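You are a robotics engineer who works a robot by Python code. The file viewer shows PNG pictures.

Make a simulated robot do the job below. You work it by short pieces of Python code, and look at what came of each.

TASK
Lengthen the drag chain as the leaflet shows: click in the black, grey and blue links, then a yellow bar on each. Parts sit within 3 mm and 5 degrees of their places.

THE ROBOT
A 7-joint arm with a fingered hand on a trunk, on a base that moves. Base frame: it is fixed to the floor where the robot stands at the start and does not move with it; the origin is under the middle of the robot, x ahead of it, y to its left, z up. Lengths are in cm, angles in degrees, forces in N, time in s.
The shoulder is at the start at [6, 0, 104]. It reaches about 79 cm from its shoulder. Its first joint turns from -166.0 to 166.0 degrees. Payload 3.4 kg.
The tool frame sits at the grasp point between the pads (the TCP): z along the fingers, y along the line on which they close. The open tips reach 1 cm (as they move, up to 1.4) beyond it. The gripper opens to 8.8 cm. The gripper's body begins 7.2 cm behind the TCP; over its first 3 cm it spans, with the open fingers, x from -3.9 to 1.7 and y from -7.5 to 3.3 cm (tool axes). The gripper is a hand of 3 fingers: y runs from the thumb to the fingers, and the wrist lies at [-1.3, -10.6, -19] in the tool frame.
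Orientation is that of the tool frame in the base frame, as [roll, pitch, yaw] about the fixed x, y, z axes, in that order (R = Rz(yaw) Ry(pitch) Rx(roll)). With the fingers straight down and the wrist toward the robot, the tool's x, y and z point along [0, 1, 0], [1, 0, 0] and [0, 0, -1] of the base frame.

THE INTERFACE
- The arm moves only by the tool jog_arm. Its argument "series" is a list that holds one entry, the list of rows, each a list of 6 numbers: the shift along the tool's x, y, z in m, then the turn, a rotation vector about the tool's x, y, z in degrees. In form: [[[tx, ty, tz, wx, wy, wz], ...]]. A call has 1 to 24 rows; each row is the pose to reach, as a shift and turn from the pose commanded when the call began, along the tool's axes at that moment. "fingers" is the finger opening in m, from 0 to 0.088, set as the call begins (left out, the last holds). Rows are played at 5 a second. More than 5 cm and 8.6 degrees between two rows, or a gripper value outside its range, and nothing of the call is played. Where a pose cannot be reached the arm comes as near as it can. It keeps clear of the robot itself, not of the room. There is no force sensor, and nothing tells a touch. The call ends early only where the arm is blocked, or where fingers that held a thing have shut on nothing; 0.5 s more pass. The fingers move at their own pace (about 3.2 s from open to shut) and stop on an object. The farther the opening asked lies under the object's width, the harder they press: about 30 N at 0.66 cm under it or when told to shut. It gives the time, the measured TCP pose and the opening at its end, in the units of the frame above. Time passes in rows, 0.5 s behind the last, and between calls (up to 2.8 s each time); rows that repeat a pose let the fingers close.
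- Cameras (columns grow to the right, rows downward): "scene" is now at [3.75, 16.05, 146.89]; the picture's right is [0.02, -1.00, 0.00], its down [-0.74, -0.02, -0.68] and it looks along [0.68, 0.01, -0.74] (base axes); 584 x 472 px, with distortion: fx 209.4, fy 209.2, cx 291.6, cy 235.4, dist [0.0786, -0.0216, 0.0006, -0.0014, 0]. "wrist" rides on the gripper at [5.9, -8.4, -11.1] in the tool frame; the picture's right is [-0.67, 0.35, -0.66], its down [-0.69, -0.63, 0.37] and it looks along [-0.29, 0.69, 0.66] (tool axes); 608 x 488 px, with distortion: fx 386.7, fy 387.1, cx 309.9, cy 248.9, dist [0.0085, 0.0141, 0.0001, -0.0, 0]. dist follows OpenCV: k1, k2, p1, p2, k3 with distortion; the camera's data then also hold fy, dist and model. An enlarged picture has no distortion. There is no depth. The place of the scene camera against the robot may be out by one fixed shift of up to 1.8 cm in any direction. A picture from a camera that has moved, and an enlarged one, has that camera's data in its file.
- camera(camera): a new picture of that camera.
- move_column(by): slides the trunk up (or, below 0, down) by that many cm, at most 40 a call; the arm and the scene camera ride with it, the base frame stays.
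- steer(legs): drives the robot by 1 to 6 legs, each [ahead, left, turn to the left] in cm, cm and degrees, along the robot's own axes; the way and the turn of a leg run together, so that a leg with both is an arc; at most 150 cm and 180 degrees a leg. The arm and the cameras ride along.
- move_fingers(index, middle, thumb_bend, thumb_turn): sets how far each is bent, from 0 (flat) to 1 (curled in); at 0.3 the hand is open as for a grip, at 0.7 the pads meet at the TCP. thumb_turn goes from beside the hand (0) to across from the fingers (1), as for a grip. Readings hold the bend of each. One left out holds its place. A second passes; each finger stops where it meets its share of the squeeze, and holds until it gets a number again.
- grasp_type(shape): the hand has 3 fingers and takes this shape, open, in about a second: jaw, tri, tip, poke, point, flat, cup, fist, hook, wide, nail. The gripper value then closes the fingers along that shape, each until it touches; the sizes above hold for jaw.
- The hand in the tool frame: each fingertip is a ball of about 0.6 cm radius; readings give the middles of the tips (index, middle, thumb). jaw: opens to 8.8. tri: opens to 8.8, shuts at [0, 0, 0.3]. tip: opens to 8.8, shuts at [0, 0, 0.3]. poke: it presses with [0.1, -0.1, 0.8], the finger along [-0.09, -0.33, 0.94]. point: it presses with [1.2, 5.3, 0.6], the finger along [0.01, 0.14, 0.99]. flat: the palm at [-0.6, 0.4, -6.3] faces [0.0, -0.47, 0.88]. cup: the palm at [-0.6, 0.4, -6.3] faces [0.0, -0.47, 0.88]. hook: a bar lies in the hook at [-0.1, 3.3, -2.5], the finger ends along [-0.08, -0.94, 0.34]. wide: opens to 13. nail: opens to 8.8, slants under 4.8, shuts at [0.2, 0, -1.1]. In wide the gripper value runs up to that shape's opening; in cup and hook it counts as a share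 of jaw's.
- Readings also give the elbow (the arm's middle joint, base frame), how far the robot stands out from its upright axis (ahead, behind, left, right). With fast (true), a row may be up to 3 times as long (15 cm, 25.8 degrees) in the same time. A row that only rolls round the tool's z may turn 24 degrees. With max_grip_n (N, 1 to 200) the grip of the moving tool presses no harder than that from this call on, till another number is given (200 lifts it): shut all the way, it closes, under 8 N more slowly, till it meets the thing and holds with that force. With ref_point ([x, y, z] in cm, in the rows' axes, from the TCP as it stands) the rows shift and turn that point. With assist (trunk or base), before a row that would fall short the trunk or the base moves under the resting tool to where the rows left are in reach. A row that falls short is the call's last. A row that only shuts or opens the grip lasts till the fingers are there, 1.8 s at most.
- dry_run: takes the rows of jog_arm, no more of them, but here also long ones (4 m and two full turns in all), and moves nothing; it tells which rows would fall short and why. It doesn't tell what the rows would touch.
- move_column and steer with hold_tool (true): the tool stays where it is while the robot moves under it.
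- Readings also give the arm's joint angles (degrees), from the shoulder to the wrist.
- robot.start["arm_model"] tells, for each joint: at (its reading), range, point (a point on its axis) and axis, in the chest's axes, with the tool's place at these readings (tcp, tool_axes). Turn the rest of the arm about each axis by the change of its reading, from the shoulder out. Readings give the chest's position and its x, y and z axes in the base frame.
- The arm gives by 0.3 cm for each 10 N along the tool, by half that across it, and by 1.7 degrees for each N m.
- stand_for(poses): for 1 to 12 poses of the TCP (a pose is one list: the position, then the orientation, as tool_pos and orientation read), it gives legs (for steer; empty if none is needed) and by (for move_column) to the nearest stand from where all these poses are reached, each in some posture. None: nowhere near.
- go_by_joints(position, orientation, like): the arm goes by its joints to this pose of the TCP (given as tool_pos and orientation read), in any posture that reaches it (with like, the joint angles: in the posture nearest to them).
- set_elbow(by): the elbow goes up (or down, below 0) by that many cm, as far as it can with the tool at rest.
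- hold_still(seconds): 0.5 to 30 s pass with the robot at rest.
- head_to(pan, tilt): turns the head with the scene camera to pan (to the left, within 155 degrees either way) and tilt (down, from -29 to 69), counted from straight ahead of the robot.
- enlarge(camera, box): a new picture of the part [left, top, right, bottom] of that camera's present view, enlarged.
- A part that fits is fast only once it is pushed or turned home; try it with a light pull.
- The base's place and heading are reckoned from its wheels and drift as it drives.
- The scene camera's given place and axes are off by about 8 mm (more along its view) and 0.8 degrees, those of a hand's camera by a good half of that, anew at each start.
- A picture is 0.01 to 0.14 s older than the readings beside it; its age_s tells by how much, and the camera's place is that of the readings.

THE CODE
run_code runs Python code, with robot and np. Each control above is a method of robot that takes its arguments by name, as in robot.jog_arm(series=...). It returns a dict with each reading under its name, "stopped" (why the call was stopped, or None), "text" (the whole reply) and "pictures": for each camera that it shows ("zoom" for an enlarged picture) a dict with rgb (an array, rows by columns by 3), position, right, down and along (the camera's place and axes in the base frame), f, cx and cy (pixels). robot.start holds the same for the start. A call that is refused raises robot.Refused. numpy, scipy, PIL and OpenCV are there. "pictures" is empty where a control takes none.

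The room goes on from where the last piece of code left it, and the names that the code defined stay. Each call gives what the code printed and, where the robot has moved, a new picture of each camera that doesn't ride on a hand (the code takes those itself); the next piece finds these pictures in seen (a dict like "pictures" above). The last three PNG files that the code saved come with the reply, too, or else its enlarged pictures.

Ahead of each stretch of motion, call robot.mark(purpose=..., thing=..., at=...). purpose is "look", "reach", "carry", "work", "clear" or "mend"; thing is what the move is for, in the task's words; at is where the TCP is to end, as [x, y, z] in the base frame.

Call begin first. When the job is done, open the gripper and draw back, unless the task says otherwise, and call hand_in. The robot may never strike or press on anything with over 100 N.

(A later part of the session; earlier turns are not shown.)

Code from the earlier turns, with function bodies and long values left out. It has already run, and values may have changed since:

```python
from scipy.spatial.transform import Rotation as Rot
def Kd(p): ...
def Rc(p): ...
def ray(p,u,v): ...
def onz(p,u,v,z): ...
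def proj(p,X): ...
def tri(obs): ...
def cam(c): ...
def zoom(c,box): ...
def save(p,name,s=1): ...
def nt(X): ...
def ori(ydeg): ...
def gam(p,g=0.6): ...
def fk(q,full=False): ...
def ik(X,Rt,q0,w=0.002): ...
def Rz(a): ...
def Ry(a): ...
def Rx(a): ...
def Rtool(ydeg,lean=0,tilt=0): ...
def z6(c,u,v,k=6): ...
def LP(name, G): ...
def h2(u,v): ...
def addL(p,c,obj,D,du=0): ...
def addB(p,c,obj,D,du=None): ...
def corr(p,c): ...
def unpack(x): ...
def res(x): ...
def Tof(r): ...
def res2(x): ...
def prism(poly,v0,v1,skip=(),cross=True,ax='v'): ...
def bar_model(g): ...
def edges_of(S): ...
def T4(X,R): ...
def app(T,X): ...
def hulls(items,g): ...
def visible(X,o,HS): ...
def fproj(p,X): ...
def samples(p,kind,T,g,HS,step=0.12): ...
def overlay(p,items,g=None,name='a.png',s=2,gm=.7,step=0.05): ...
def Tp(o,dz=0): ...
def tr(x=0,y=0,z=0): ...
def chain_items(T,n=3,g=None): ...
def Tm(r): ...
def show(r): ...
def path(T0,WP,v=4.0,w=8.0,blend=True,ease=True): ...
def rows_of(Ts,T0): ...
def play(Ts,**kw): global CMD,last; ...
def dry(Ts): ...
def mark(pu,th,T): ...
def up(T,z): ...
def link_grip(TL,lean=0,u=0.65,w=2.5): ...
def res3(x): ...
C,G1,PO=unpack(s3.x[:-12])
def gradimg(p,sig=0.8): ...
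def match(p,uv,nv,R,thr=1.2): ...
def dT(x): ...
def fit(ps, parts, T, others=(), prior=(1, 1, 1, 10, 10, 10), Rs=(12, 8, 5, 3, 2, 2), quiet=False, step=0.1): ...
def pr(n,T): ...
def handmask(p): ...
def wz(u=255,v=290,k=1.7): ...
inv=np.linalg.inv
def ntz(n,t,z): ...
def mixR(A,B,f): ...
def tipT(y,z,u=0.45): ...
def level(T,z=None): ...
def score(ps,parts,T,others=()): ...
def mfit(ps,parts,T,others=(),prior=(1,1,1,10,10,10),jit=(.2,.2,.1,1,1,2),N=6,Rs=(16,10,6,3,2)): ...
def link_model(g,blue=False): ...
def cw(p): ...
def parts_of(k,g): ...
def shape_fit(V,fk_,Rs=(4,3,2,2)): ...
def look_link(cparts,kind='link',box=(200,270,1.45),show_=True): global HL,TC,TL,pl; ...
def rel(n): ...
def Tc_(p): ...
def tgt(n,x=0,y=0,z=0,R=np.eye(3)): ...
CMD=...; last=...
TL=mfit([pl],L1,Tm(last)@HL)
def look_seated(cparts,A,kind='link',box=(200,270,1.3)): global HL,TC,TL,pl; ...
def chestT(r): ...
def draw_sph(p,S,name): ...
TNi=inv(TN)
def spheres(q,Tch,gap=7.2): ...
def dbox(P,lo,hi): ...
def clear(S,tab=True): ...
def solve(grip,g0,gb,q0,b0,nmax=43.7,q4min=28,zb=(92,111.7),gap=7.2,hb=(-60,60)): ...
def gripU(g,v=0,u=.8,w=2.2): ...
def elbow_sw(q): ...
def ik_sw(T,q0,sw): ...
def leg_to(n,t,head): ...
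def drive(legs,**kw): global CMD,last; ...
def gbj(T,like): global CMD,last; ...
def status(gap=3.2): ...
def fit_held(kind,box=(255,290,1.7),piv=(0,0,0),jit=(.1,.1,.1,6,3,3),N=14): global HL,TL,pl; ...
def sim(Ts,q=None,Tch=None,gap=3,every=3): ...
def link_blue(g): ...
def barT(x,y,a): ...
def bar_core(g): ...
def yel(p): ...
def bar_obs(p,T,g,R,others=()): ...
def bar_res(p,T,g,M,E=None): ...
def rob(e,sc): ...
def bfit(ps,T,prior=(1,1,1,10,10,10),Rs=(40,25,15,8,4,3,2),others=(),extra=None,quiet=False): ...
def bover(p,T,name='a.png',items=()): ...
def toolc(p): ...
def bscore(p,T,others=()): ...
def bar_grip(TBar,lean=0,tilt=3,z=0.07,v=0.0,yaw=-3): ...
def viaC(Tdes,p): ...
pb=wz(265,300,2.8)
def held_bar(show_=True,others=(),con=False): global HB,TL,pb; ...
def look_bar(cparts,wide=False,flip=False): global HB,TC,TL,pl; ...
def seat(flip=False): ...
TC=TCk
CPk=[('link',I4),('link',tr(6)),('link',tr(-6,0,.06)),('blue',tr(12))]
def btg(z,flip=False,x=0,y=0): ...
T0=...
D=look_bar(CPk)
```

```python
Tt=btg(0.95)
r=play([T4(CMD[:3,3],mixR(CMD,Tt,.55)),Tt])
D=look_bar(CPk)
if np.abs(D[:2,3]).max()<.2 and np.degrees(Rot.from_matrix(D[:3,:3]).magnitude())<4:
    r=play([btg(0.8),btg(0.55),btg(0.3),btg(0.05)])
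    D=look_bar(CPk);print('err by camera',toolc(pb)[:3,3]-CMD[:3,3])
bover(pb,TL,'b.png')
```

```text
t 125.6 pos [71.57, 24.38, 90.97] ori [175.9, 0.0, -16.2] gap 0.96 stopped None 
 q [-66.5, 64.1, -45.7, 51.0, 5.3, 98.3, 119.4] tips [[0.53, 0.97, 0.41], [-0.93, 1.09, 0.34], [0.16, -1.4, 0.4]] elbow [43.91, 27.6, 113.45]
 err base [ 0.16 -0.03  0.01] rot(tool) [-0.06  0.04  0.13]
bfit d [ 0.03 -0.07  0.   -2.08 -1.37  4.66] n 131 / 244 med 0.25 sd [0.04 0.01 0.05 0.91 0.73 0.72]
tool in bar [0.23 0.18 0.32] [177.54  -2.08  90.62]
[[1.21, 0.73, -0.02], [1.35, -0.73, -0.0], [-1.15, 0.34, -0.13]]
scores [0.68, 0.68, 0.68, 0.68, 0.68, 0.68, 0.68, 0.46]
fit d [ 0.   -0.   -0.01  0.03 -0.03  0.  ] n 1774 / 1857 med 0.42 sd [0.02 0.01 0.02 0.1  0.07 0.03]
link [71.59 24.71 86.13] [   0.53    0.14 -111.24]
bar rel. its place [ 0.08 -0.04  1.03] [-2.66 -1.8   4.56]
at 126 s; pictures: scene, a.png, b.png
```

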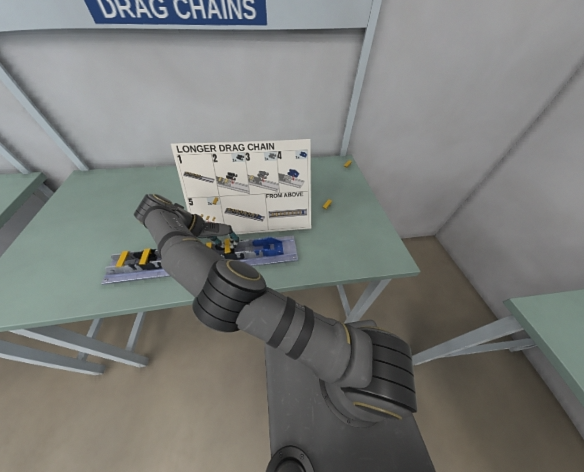

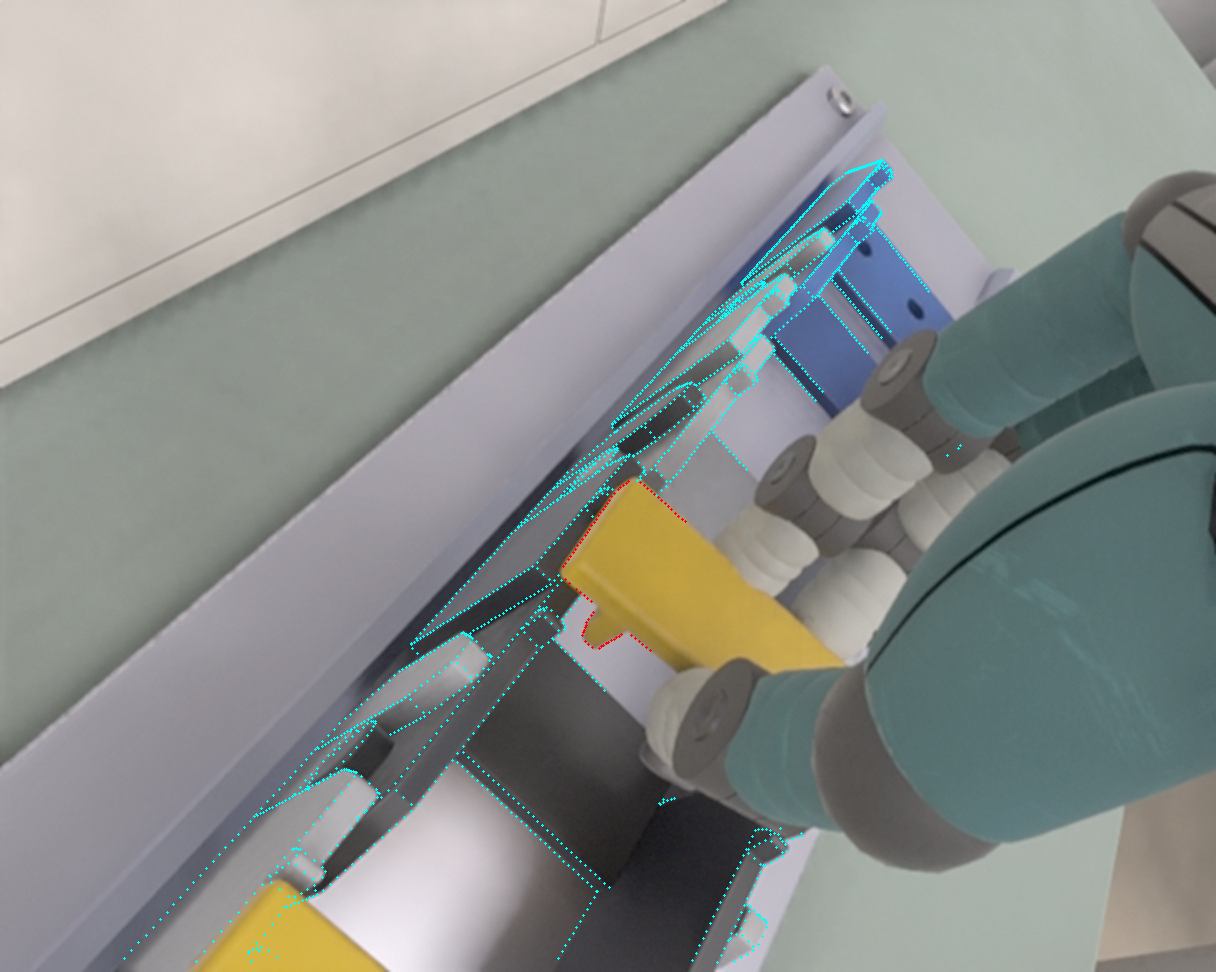

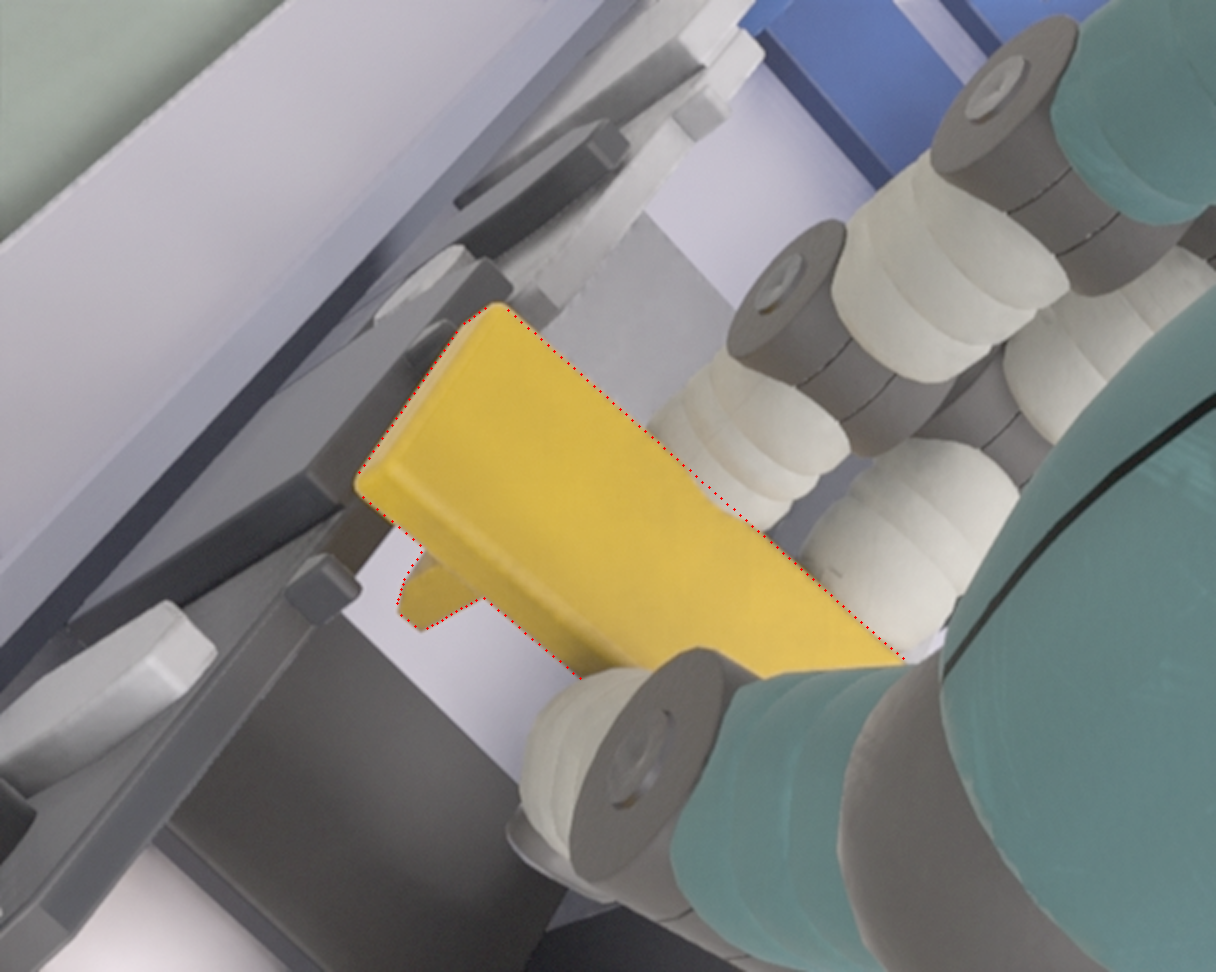

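```python
r=play([btg(0.9),btg(0.6),btg(0.3),btg(0.03)])
D=look_bar(CPk);print('err by camera',toolc(pb)[:3,3]-CMD[:3,3]);bover(pb,TL,'b.png')
```

```text
t 126.8 pos [71.53, 24.62, 90.11] ori [178.0, -2.7, -20.7] gap 0.97 stopped None 
 q [-67.0, 63.8, -45.8, 53.0, 7.5, 96.3, 124.9] tips [[0.53, 0.97, 0.41], [-0.91, 1.06, 0.38], [0.16, -1.4, 0.4]] elbow [43.71, 27.53, 113.25]
 err base [0.08 0.15 0.15] rot(tool) [0.22 0.08 0.08]
bfit d [-0.    0.01  0.06 -0.84  0.81  0.35] n 118 / 248 med 0.22 sd [0.04 0.01 0.05 0.9  0.79 0.7 ]
tool in bar [0.24 0.16 0.27] [176.72  -2.91  90.31]
[[1.22, 0.71, -0.05], [1.32, -0.72, -0.09], [-1.14, 0.34, -0.2]]
scores [0.69, 0.69, 0.69, 0.63, 0.49, 0.48, 0.47, 0.46]
fit d [ 0.   -0.   -0.   -0.01 -0.01  0.  ] n 1894 / 1991 med 0.41 sd [0.01 0.01 0.02 0.09 0.06 0.03]
link [71.46 24.74 86.09] [   0.46    0.26 -111.2 ]
bar rel. its place [-0.07 -0.02  0.12] [-0.67  1.08  0.35]
err by camera [0.05 0.04 0.08]
at 127 s; pictures: scene, a.png, b.png
```

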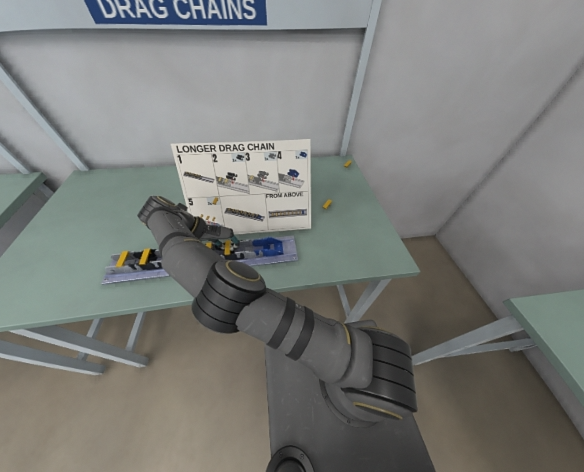

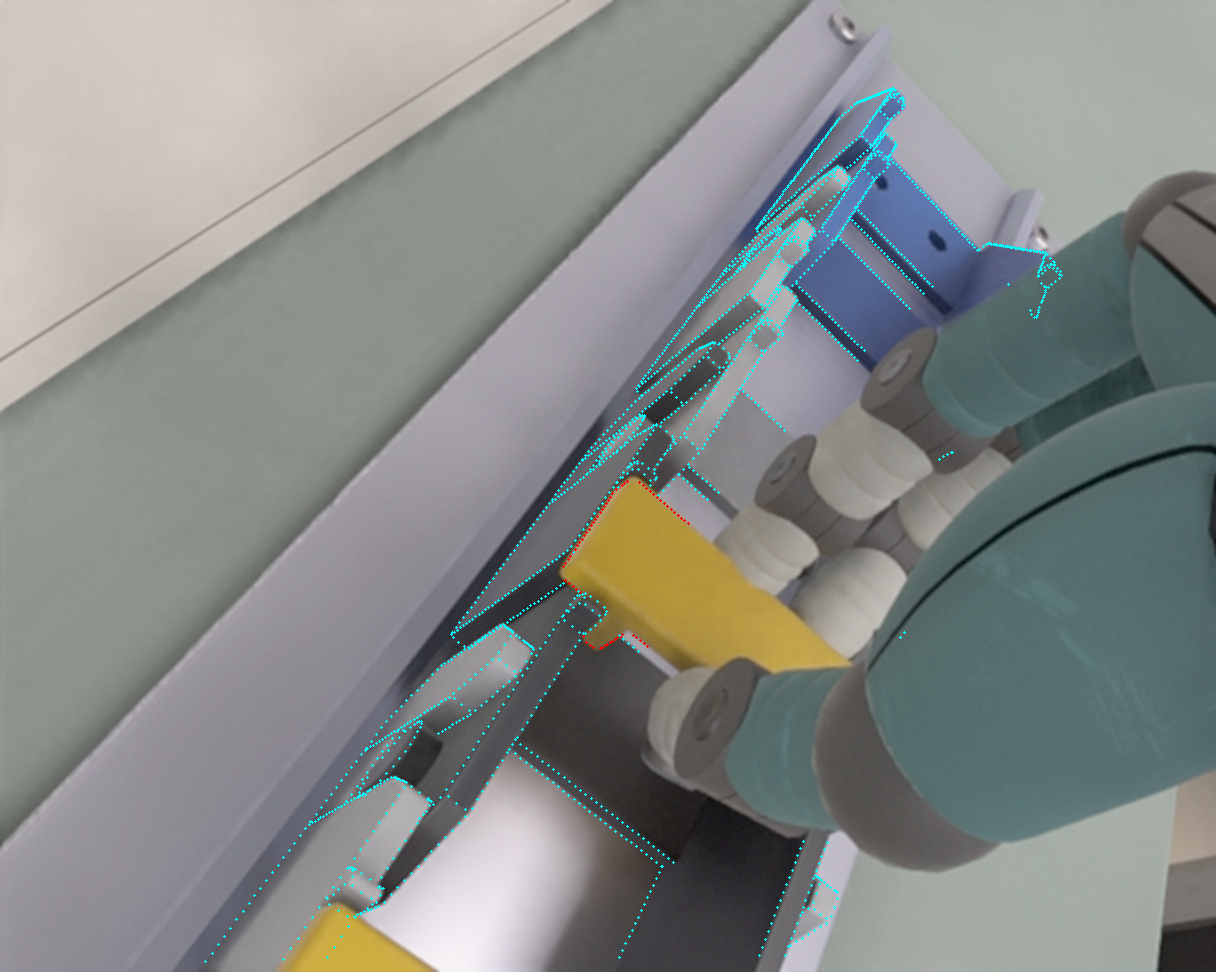

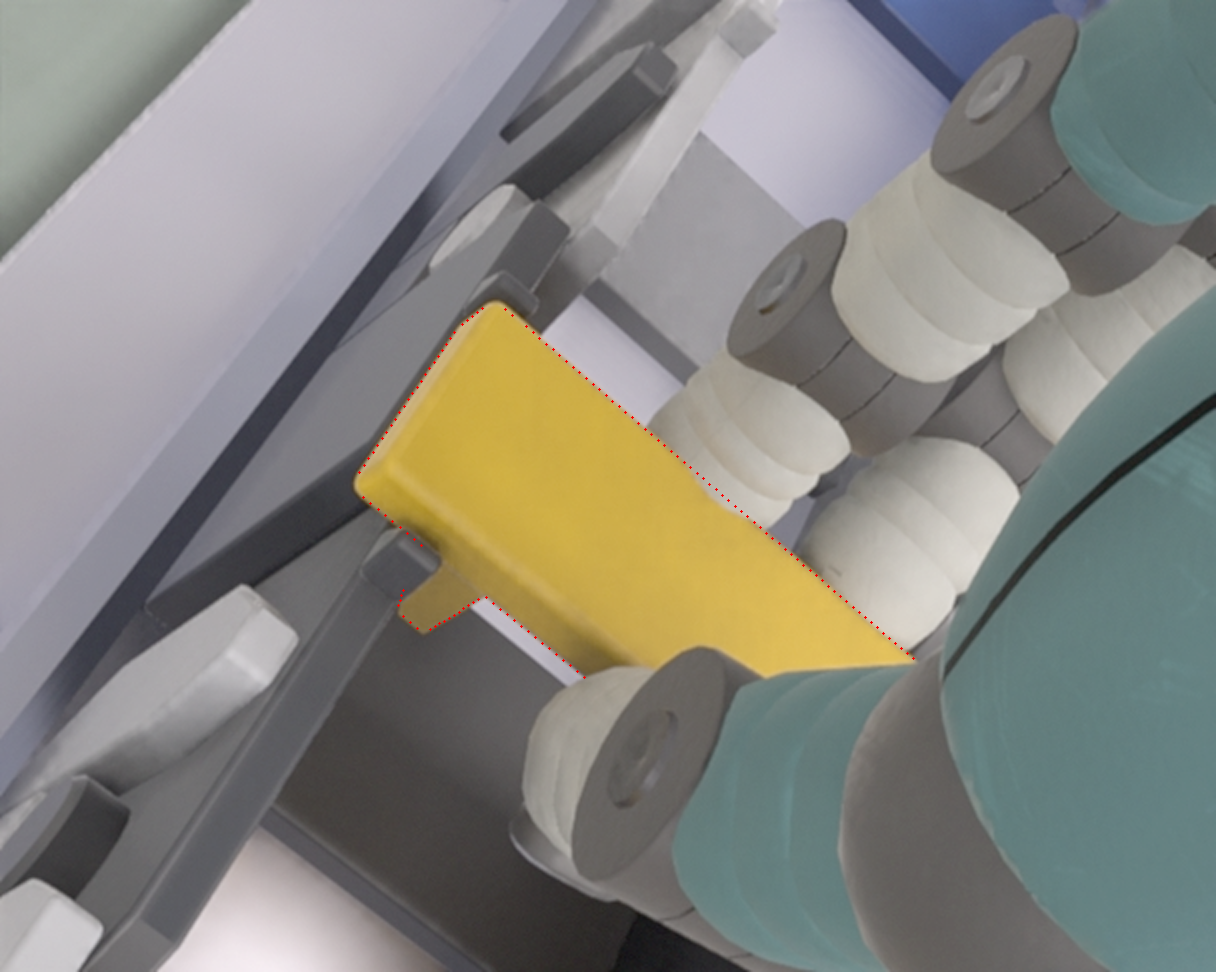

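```python
T0=CMD.copy()
r=play([up(T0,-0.25),up(T0,-0.5),up(T0,-0.8),up(T0,-1.08)],fingers=0.0,max_grip_n=16)
D=look_bar(CPk);print('err by camera',toolc(pb)[:3,3]-CMD[:3,3]);bover(pb,TL,'b.png');pb_press=pb;TC_press=TC
```

```text
t 128.3 pos [71.52, 24.5, 88.73] ori [178.0, -2.7, -20.6] gap 0.01 stopped None 
 q [-67.0, 64.8, -45.3, 53.6, 7.9, 95.0, 125.5] tips [[0.56, 0.39, 0.33], [-0.89, 0.46, 0.41], [-0.13, -0.56, 0.13]] elbow [43.63, 27.59, 113.22]
 err base [ 0.07  0.03 -0.15] rot(tool) [ 0.23  0.08 -0.02]
bfit d [ 0.23  0.07  0.25  1.1   8.83 13.42] n 14 / 248 med 0.07 sd [ 0.09  0.21  0.5   8.82 11.09  5.2 ]
tool in bar [0.03 0.08 0.02] [167.83  -2.77  77.31]
[[0.59, 0.54, -0.19], [0.36, -0.89, -0.32], [-0.51, 0.08, -0.23]]
scores [0.64, 0.64, 0.64, 0.64, 0.64, 0.64, 0.64, 0.6]
fit d [-0.   -0.   -0.   -0.   -0.01 -0.  ] n 1803 / 2017 med 0.41 sd [0.01 0.01 0.02 0.09 0.06 0.02]
link [71.55 24.75 86.09] [   0.47    0.17 -111.18]
bar rel. its place [ 0.13  0.04 -0.86] [ 1.75  9.83 13.94]
err by camera [ 0.15  0.1  -0.07]
at 128 s; pictures: scene, a.png, b.png
```

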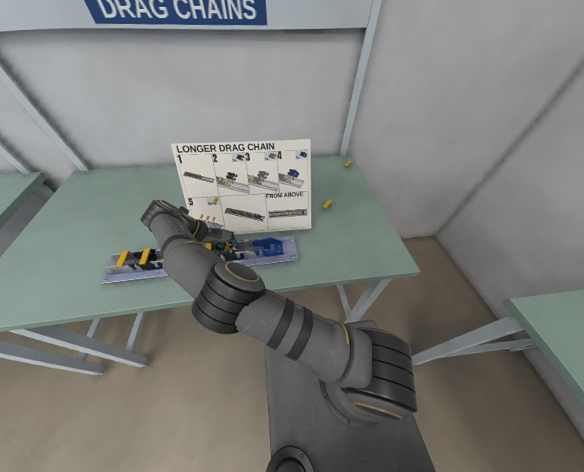

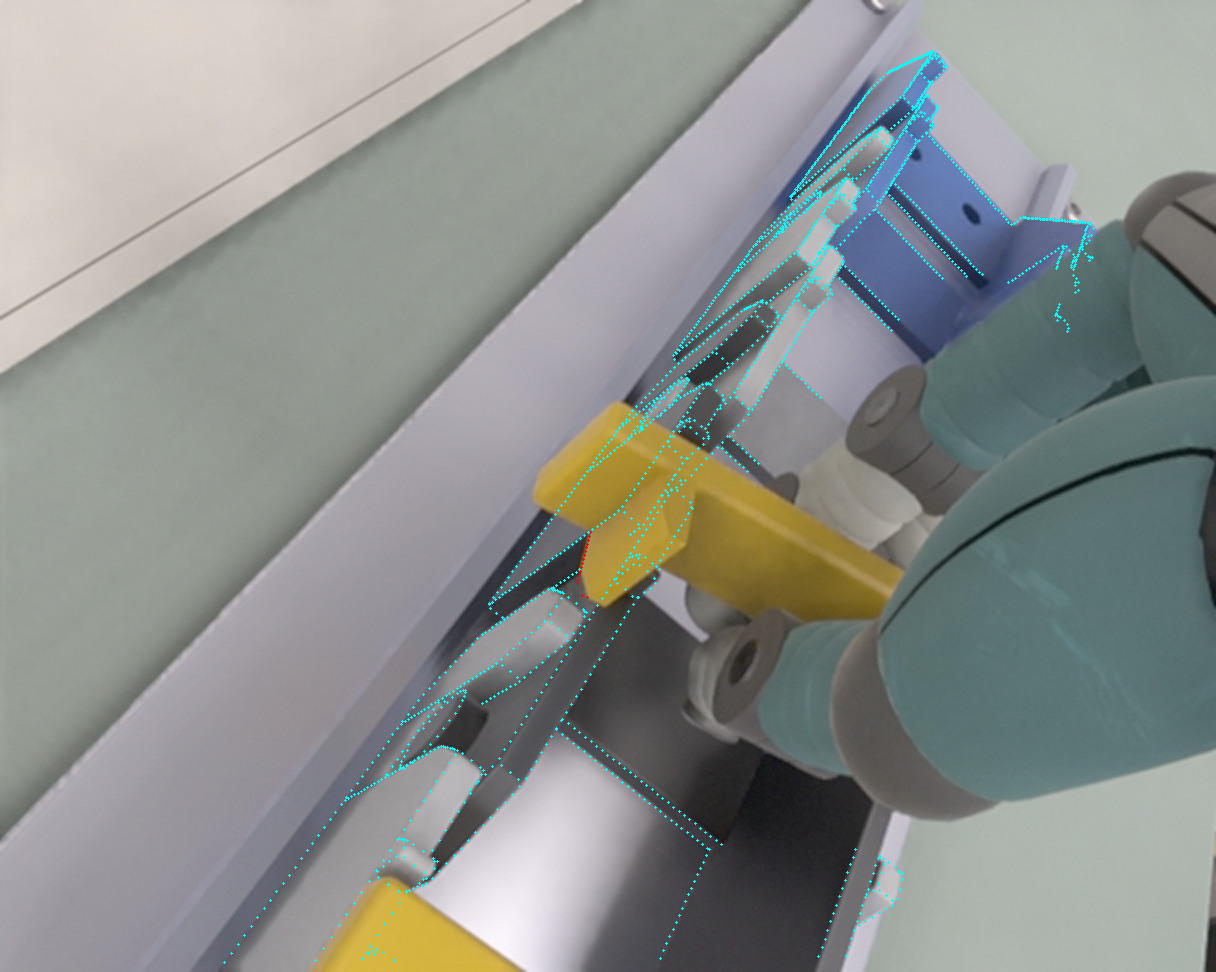

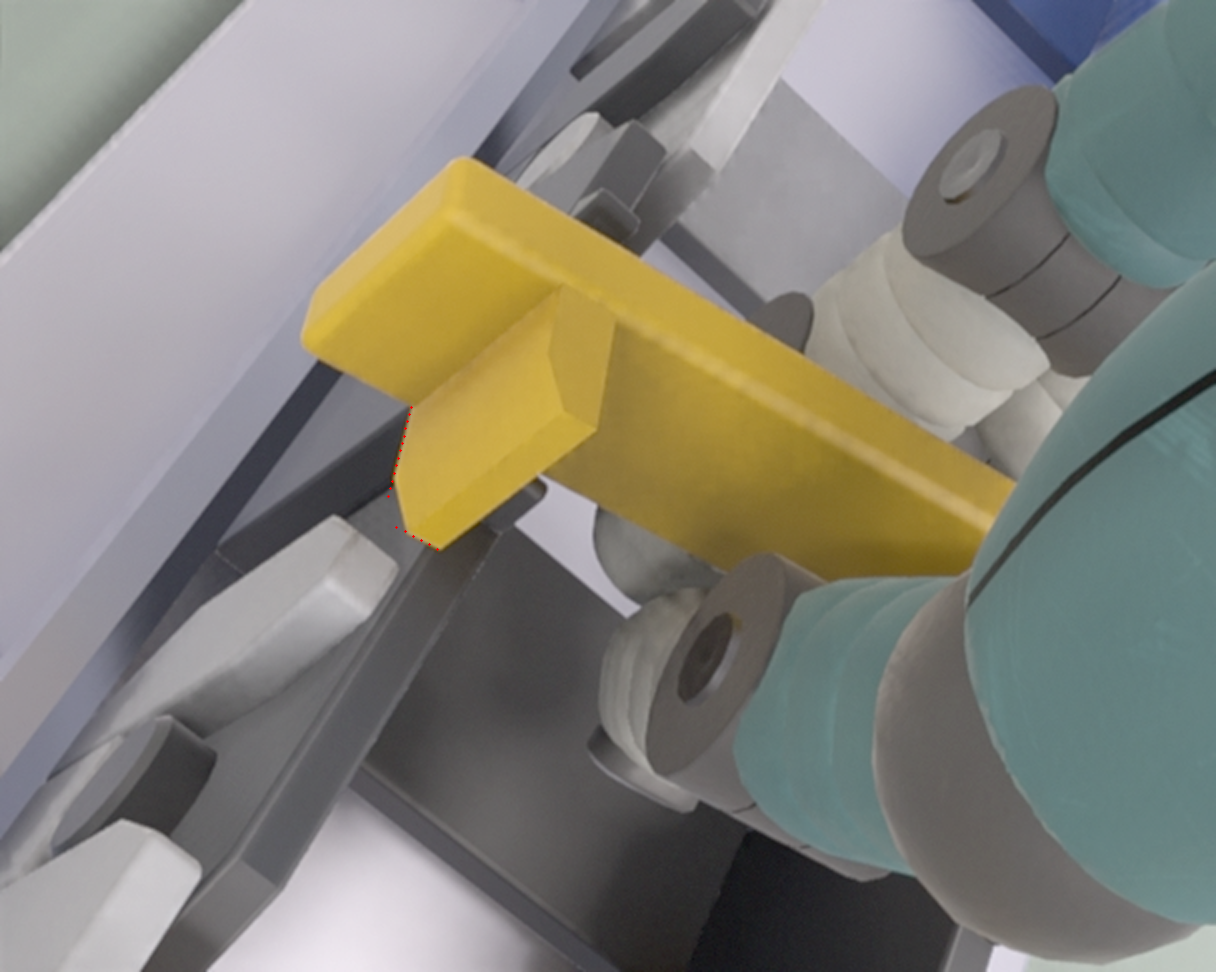

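```python
pb=wz(280,280,2.2);save(gam(pb),'b.png',2);Tt=toolc(pb);pl=wz(235,270,1.45)
TC=fit([pl],CPk,TC,Rs=(4,3,2))
Zs=corr(z6('scene',225,245),C['s']);save(gam(Zs),'c.png',2)
out=[]
for a in (50,70,90,110):
  for dv in (0,0.5):
    T0_=seat()@tr(0,dv,1.1)@T4([0,0,0],Ry(a))@tr(0,0,-.25)
    T=bfit([pb],T0_,(1,1,1,30,30,30),Rs=(40,25,15,8,4,3,2),quiet=True);out.append((bscore(pb,T),T))
out.sort(key=lambda b:-b[0])
for sc,T in out[:4]: D=inv(seat())@T;print(round(sc),D[:3,3],D[:3,:3].T.round(2).tolist())
T=out[0][1];overlay(pb,[('bar',T)]);print(app(inv(seat())@Tt,np.array(last['fingertips'])))
```

```text
fit d [-0.01  0.    0.01 -0.03  0.   -0.01] n 2042 / 2486 med 0.4 sd [0.01 0.01 0.02 0.09 0.05 0.02]
116 [-0.61  1.04  1.06] [[-0.07, -0.01, -1.0], [-0.26, 0.97, 0.01], [0.96, 0.26, -0.07]]
116 [-0.61  1.04  1.06] [[-0.07, -0.01, -1.0], [-0.26, 0.97, 0.01], [0.96, 0.26, -0.07]]
116 [-0.61  1.04  1.06] [[-0.07, -0.01, -1.0], [-0.26, 0.97, 0.01], [0.96, 0.26, -0.07]]
73 [-0.93  1.06  1.58] [[0.24, -0.05, -0.97], [-0.17, 0.98, -0.1], [0.96, 0.19, 0.22]]
[[ 0.54  0.7  -1.14]
 [ 0.63 -0.74 -1.28]
 [-0.41 -0.   -1.01]]
at 128 s; pictures: b.png, c.png, a.png
```

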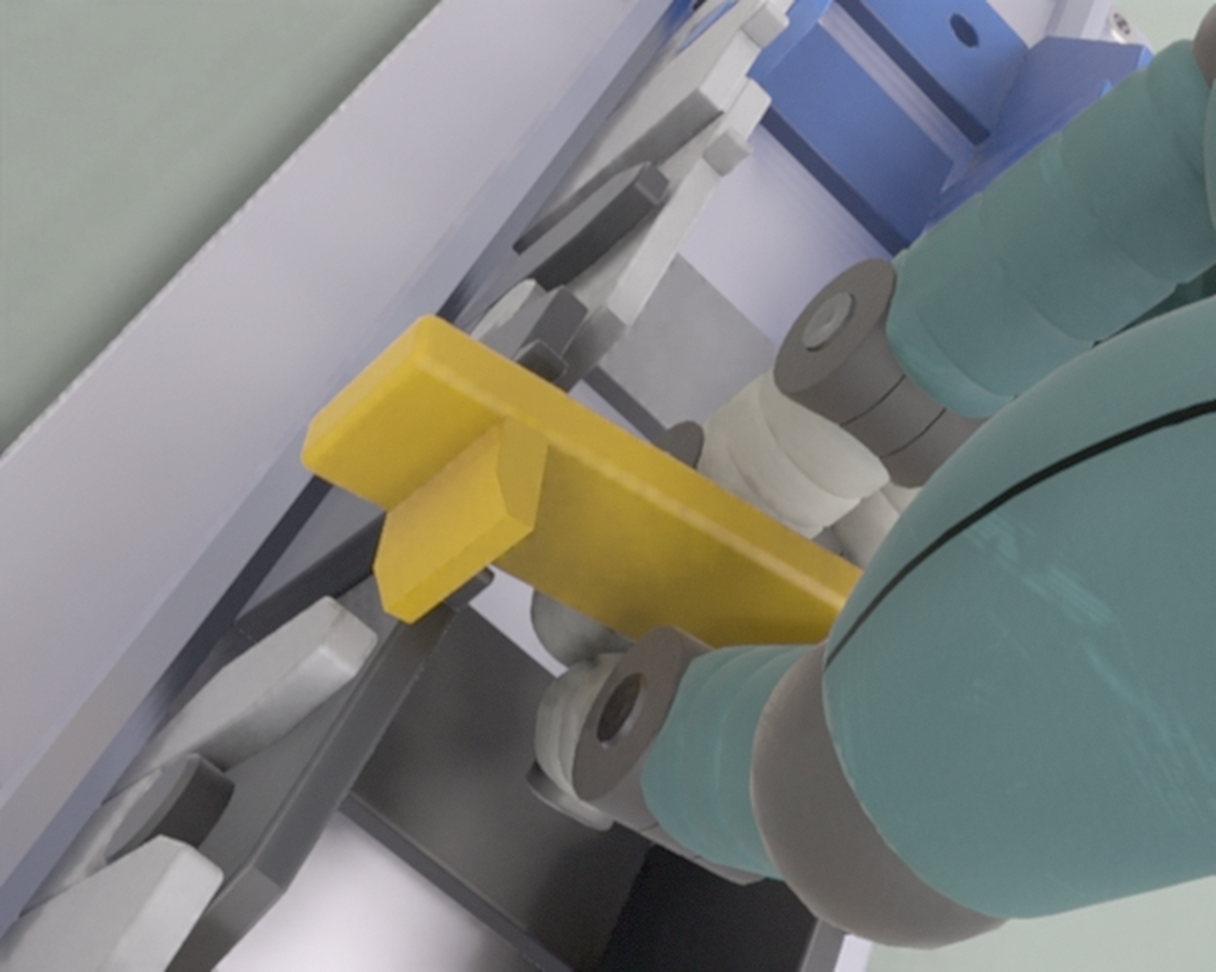

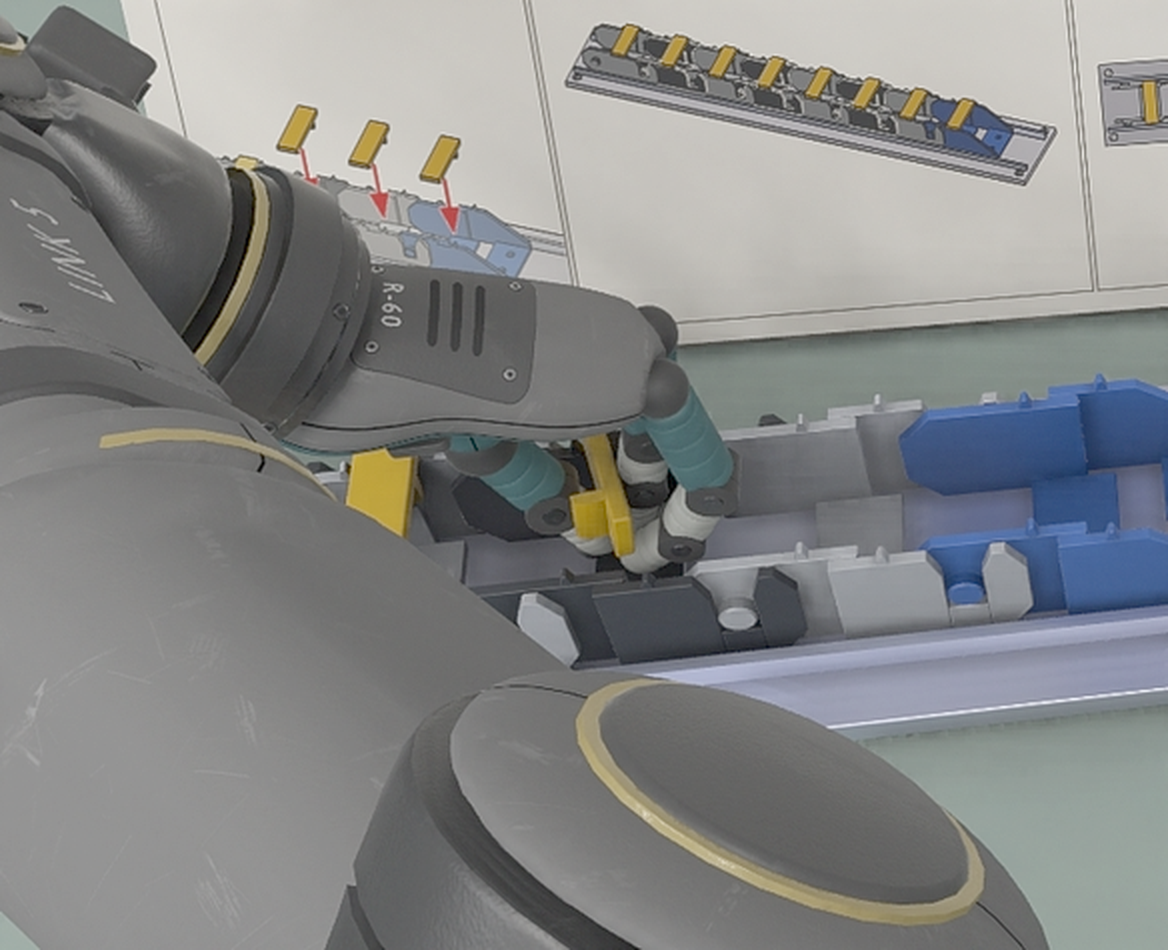

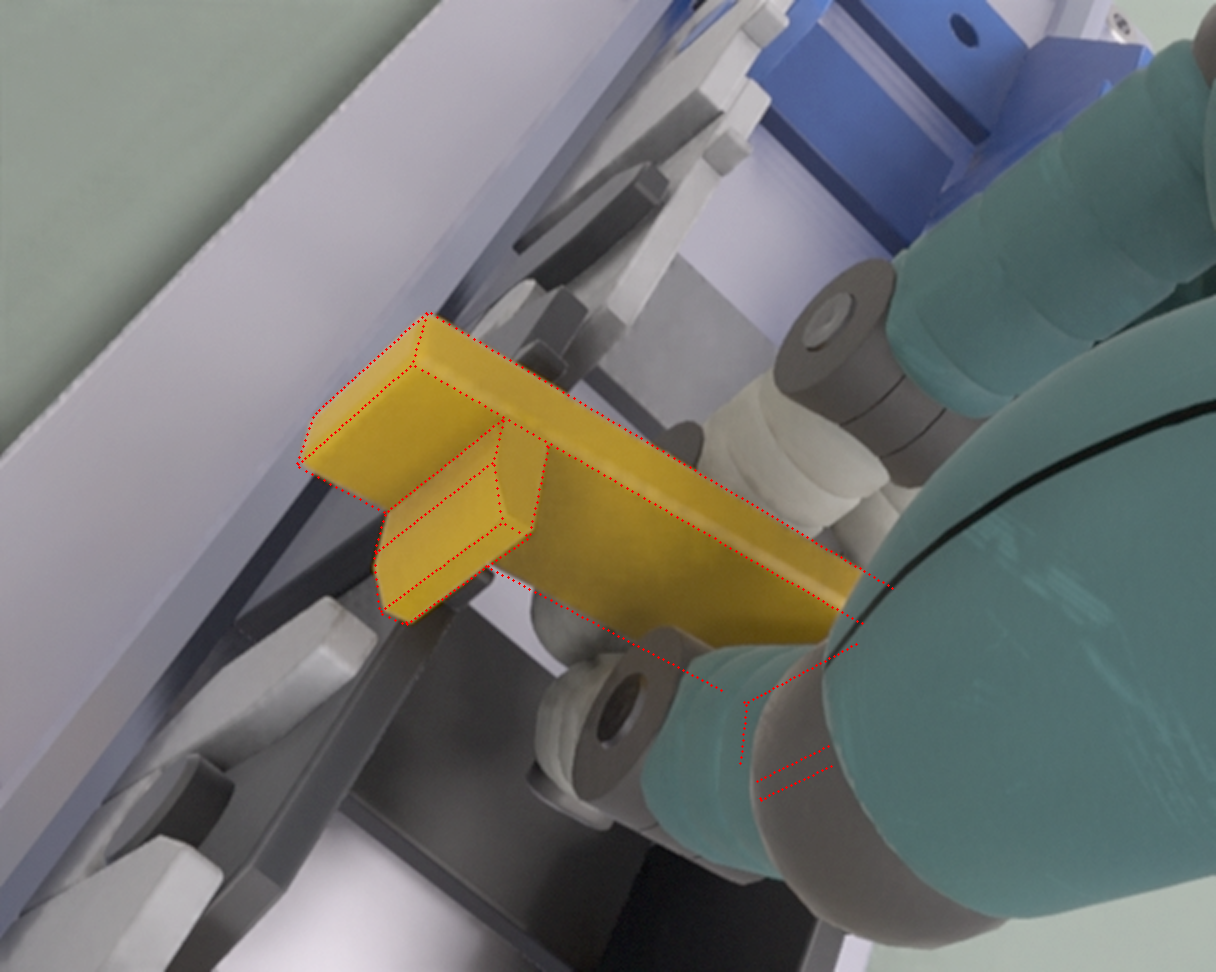

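```python
TL=T
def mv(du,dv,dw,T=None): return tr(*(level(TC)[:3,:3]@[du,dv,dw]))@(CMD if T is None else T)
mark('mend','yellow bar',mv(.05,-.72,.2))
r=play([mv(0,-.18,.08),mv(0,-.36,.15),mv(.03,-.54,.2),mv(.05,-.72,.2)])
def loose_bar(guesses,box=(270,280,2.2)):
    global pb,pl,TC,TL
    pb=wz(*box);pl=wz(235,270,1.45);TC=mfit([pl],CPk,TC,jit=(.1,.1,.1,.2,.2,.3),prior=(1,1,1,1,1,2),Rs=(10,6,3,2));out=[]
    for T0_ in guesses:
        try: T=bfit([pb],T0_,(1,1,1,30,30,30),Rs=(40,25,15,8,4,3,2),quiet=True);out.append((bscore(pb,T),T))
        except Exception as e: pass
    out.sort(key=lambda b:-b[0])
    for sc,T in out[:3]: D=inv(seat())@T;print(round(sc),D[:3,3],D[:3,:3].T.round(2).tolist())
    TL=out[0][1];overlay(pb,[('bar',TL)]);print('tips',app(inv(seat())@toolc(pb),np.array(last['fingertips'])).round(2).tolist())
    Zs=corr(z6('scene',225,245),C['s']);save(gam(Zs)[130:380,170:450],'c.png',4)
loose_bar([mv(0,d,0.1,TL) for d in (0,-.35,-.7)])
print(app(inv(seat())@TL,np.array([[.79,-2.68,0],[.79,-2.68,.5],[.79,2.68,0],[.79,2.68,.5],[.76,1.7,-.78],[.76,-1.7,-.78],[0,0,.14]])))
```

```text
t 129.5 pos [71.26, 24.6, 89.1] ori [177.9, -2.7, -20.8] gap 0.01 stopped None 
 q [-68.1, 63.6, -45.5, 55.6, 7.6, 94.5, 125.8] tips [[0.66, 0.03, 0.28], [-0.9, 0.12, 0.07], [0.03, -0.3, 0.2]] elbow [43.31, 28.03, 113.45]
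 err base [ 0.5  -0.09  0.02] rot(tool) [0.12 0.07 0.18]
scores [0.58, 0.58, 0.58, 0.58, 0.58, 0.4]
fit d [ 0.01 -0.   -0.01  0.03 -0.02  0.01] n 2190 / 2579 med 0.42 sd [0.01 0.01 0.01 0.09 0.05 0.02]
115 [-0.75  0.91  1.35] [[0.1, -0.04, -0.99], [-0.27, 0.96, -0.06], [0.96, 0.27, 0.09]]
115 [-0.75  0.91  1.35] [[0.1, -0.04, -0.99], [-0.27, 0.96, -0.06], [0.96, 0.27, 0.09]]
115 [-0.75  0.91  1.35] [[0.1, -0.04, -0.99], [-0.27, 0.96, -0.06], [0.96, 0.27, 0.09]]
tips [[0.25, 0.49, -0.89], [0.35, -1.07, -0.74], [-0.07, -0.14, -0.85]]
[[ 0.05 -1.7   0.74]
 [ 0.53 -1.56  0.78]
 [-1.39  3.45  0.4 ]
 [-0.91  3.59  0.44]
 [-1.88  2.3   0.42]
 [-0.97 -0.97  0.63]
 [-0.62  0.94  1.36]]
at 129 s; pictures: scene, a.png, c.png
```

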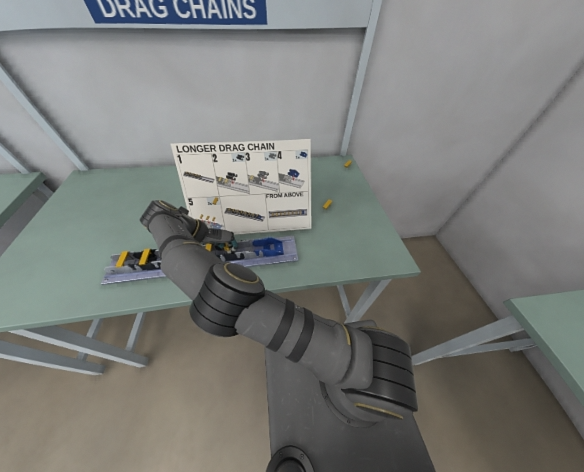

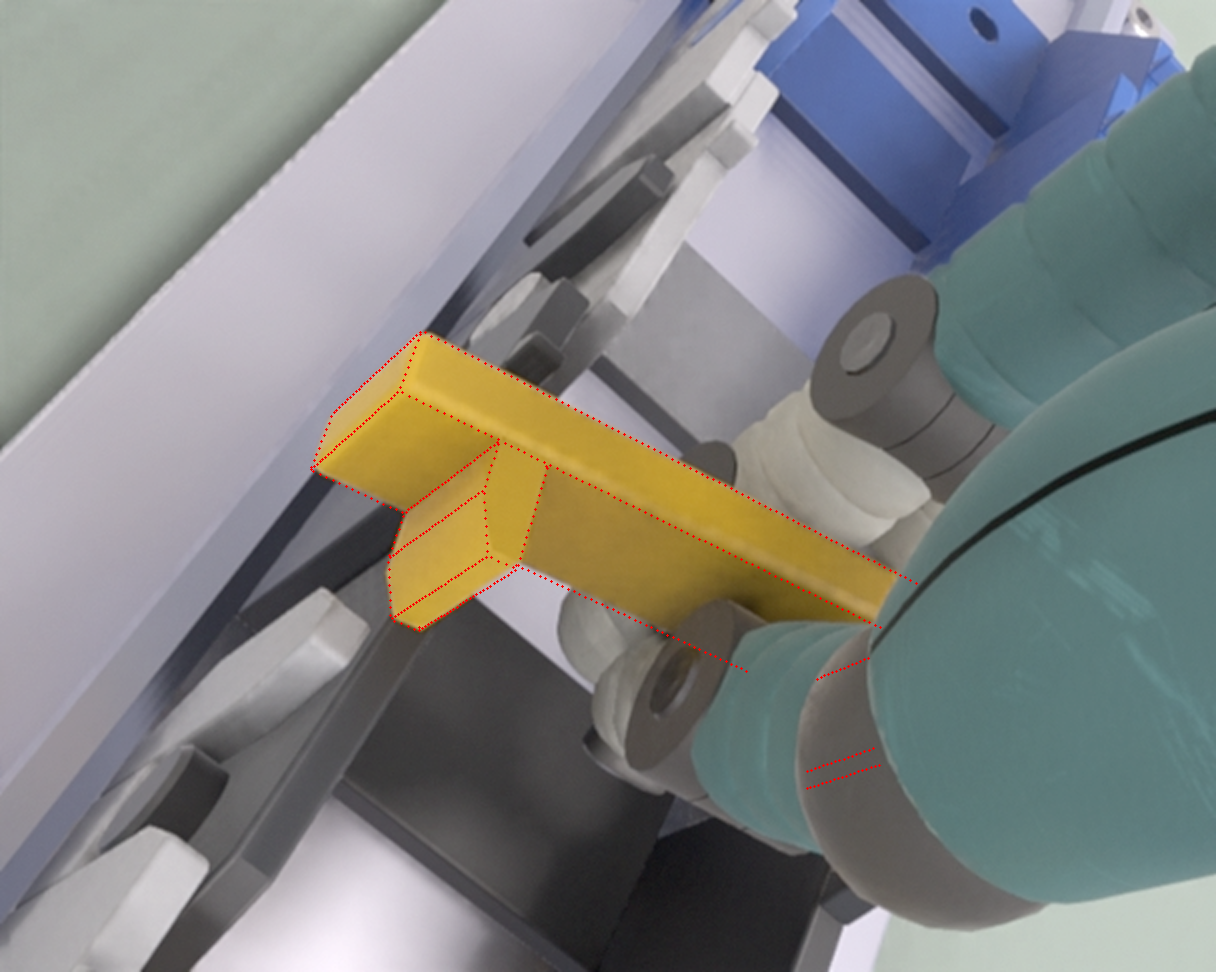

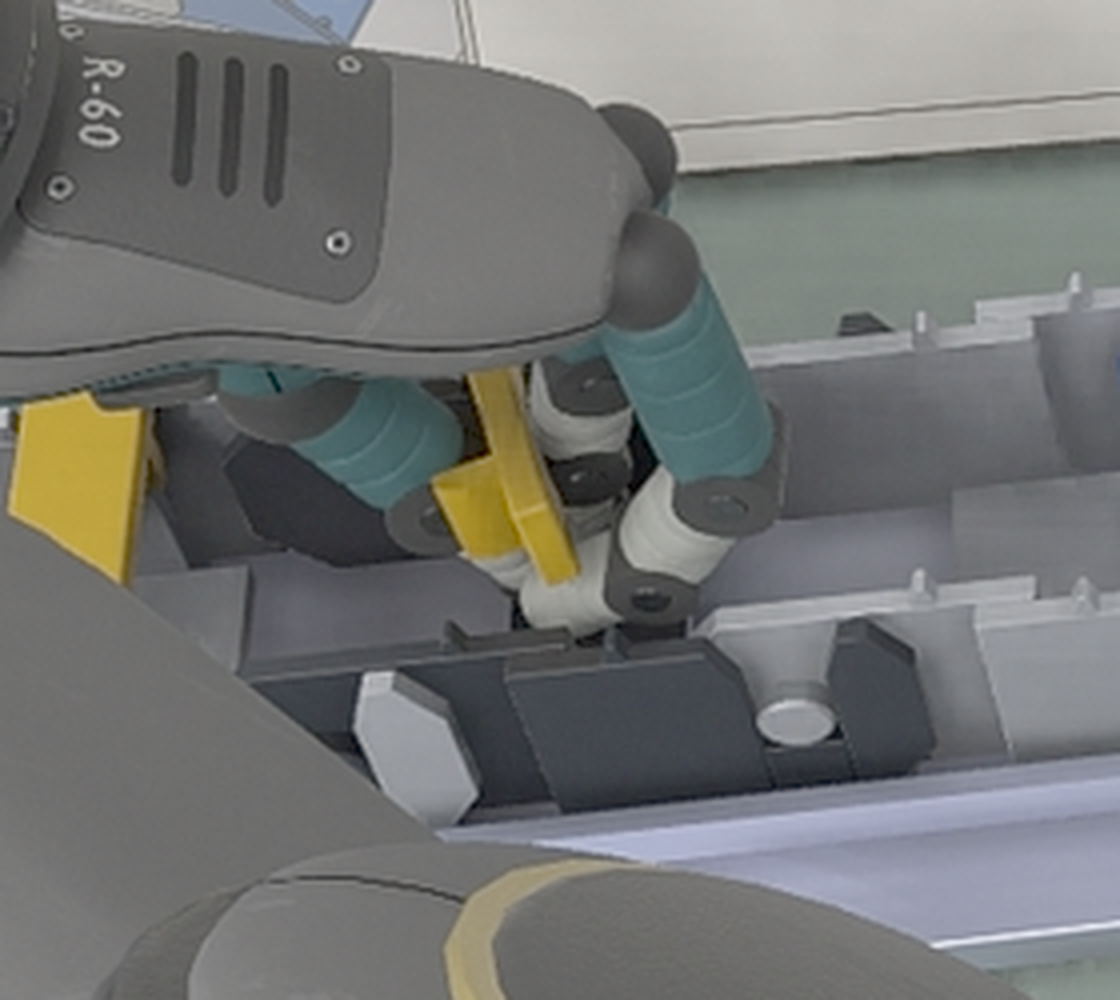

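```python
print(last['text']);print('err by camera',toolc(pb)[:3,3]-CMD[:3,3])
loose_bar([TL]);print('err by camera now',toolc(pb)[:3,3]-CMD[:3,3])
S=spheres(np.array(last['joint angles']),TNi@chestT(last),0);c=clear(S);print(c.min(0).round(1),c.argmin(0))
save(gam(corr(z6('scene',200,240,3),C['s'])),'b.png',2)
```

```text
time: 129.5
tool_pos: [71.26, 24.6, 89.1]
orientation: [177.9, -2.7, -20.8]
finger_gap: 0.01
shape: jaw
bend: [0.71, 0.72, 0.72, 1.0]
fingertips: [[0.66, 0.03, 0.28], [-0.9, 0.12, 0.07], [0.03, -0.3, 0.2]]
joint angles: [-68.1, 63.6, -45.5, 55.6, 7.6, 94.5, 125.8]
elbow: [43.31, 28.03, 113.45]
joints allow a turn about the tool's z of: [30.0, -120.0]
trunk travel left (down, up): [-51.4, 7.6]
robot x, y, heading: [20.1, 13.56, -19.7]
stands out: [52.0, 27.9, 45.4, 27.8]
chest position: [19.91, 13.5, 104.11]
chest axes: [[0.9408, -0.339, -0.001], [0.339, 0.9408, -0.0016], [0.0015, 0.0012, 1.0]]
head pan, tilt: [-10.0, 52.0]
err by camera [ 0.58 -0.12 -0.09]
scores [0.57, 0.57, 0.57, 0.57, 0.57, 0.53]
fit d [ 0.   -0.   -0.   -0.01 -0.01  0.  ] n 2197 / 2640 med 0.42 sd [0.01 0.01 0.01 0.09 0.05 0.02]
113 [-0.75  0.91  1.35] [[0.11, -0.04, -0.99], [-0.27, 0.96, -0.06], [0.96, 0.27, 0.09]]
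tips [[0.25, 0.49, -0.9], [0.35, -1.07, -0.74], [-0.07, -0.14, -0.85]]
err by camera now [ 0.58 -0.12 -0.09]
[25.6 25.6 25.9 25.2 24.1 22.6 22.  20.7 19.4 18.2 17.1 16.  15.2 14.4 25.4 13.1 11.1  8.   6.4  5.6  4.4  4.3  4.2  1.5  1.5 -2.  -2.1 -2.1 -0.3
  1.6  3.3  9.2 10.9] [6 6 6 6 3 3 3 3 3 3 3 3 3 3 6 3 3 3 3 3 3 3 3 3 3 3 3 3 3 3 3 3 3]
at 129 s; pictures: a.png, c.png, b.png
```

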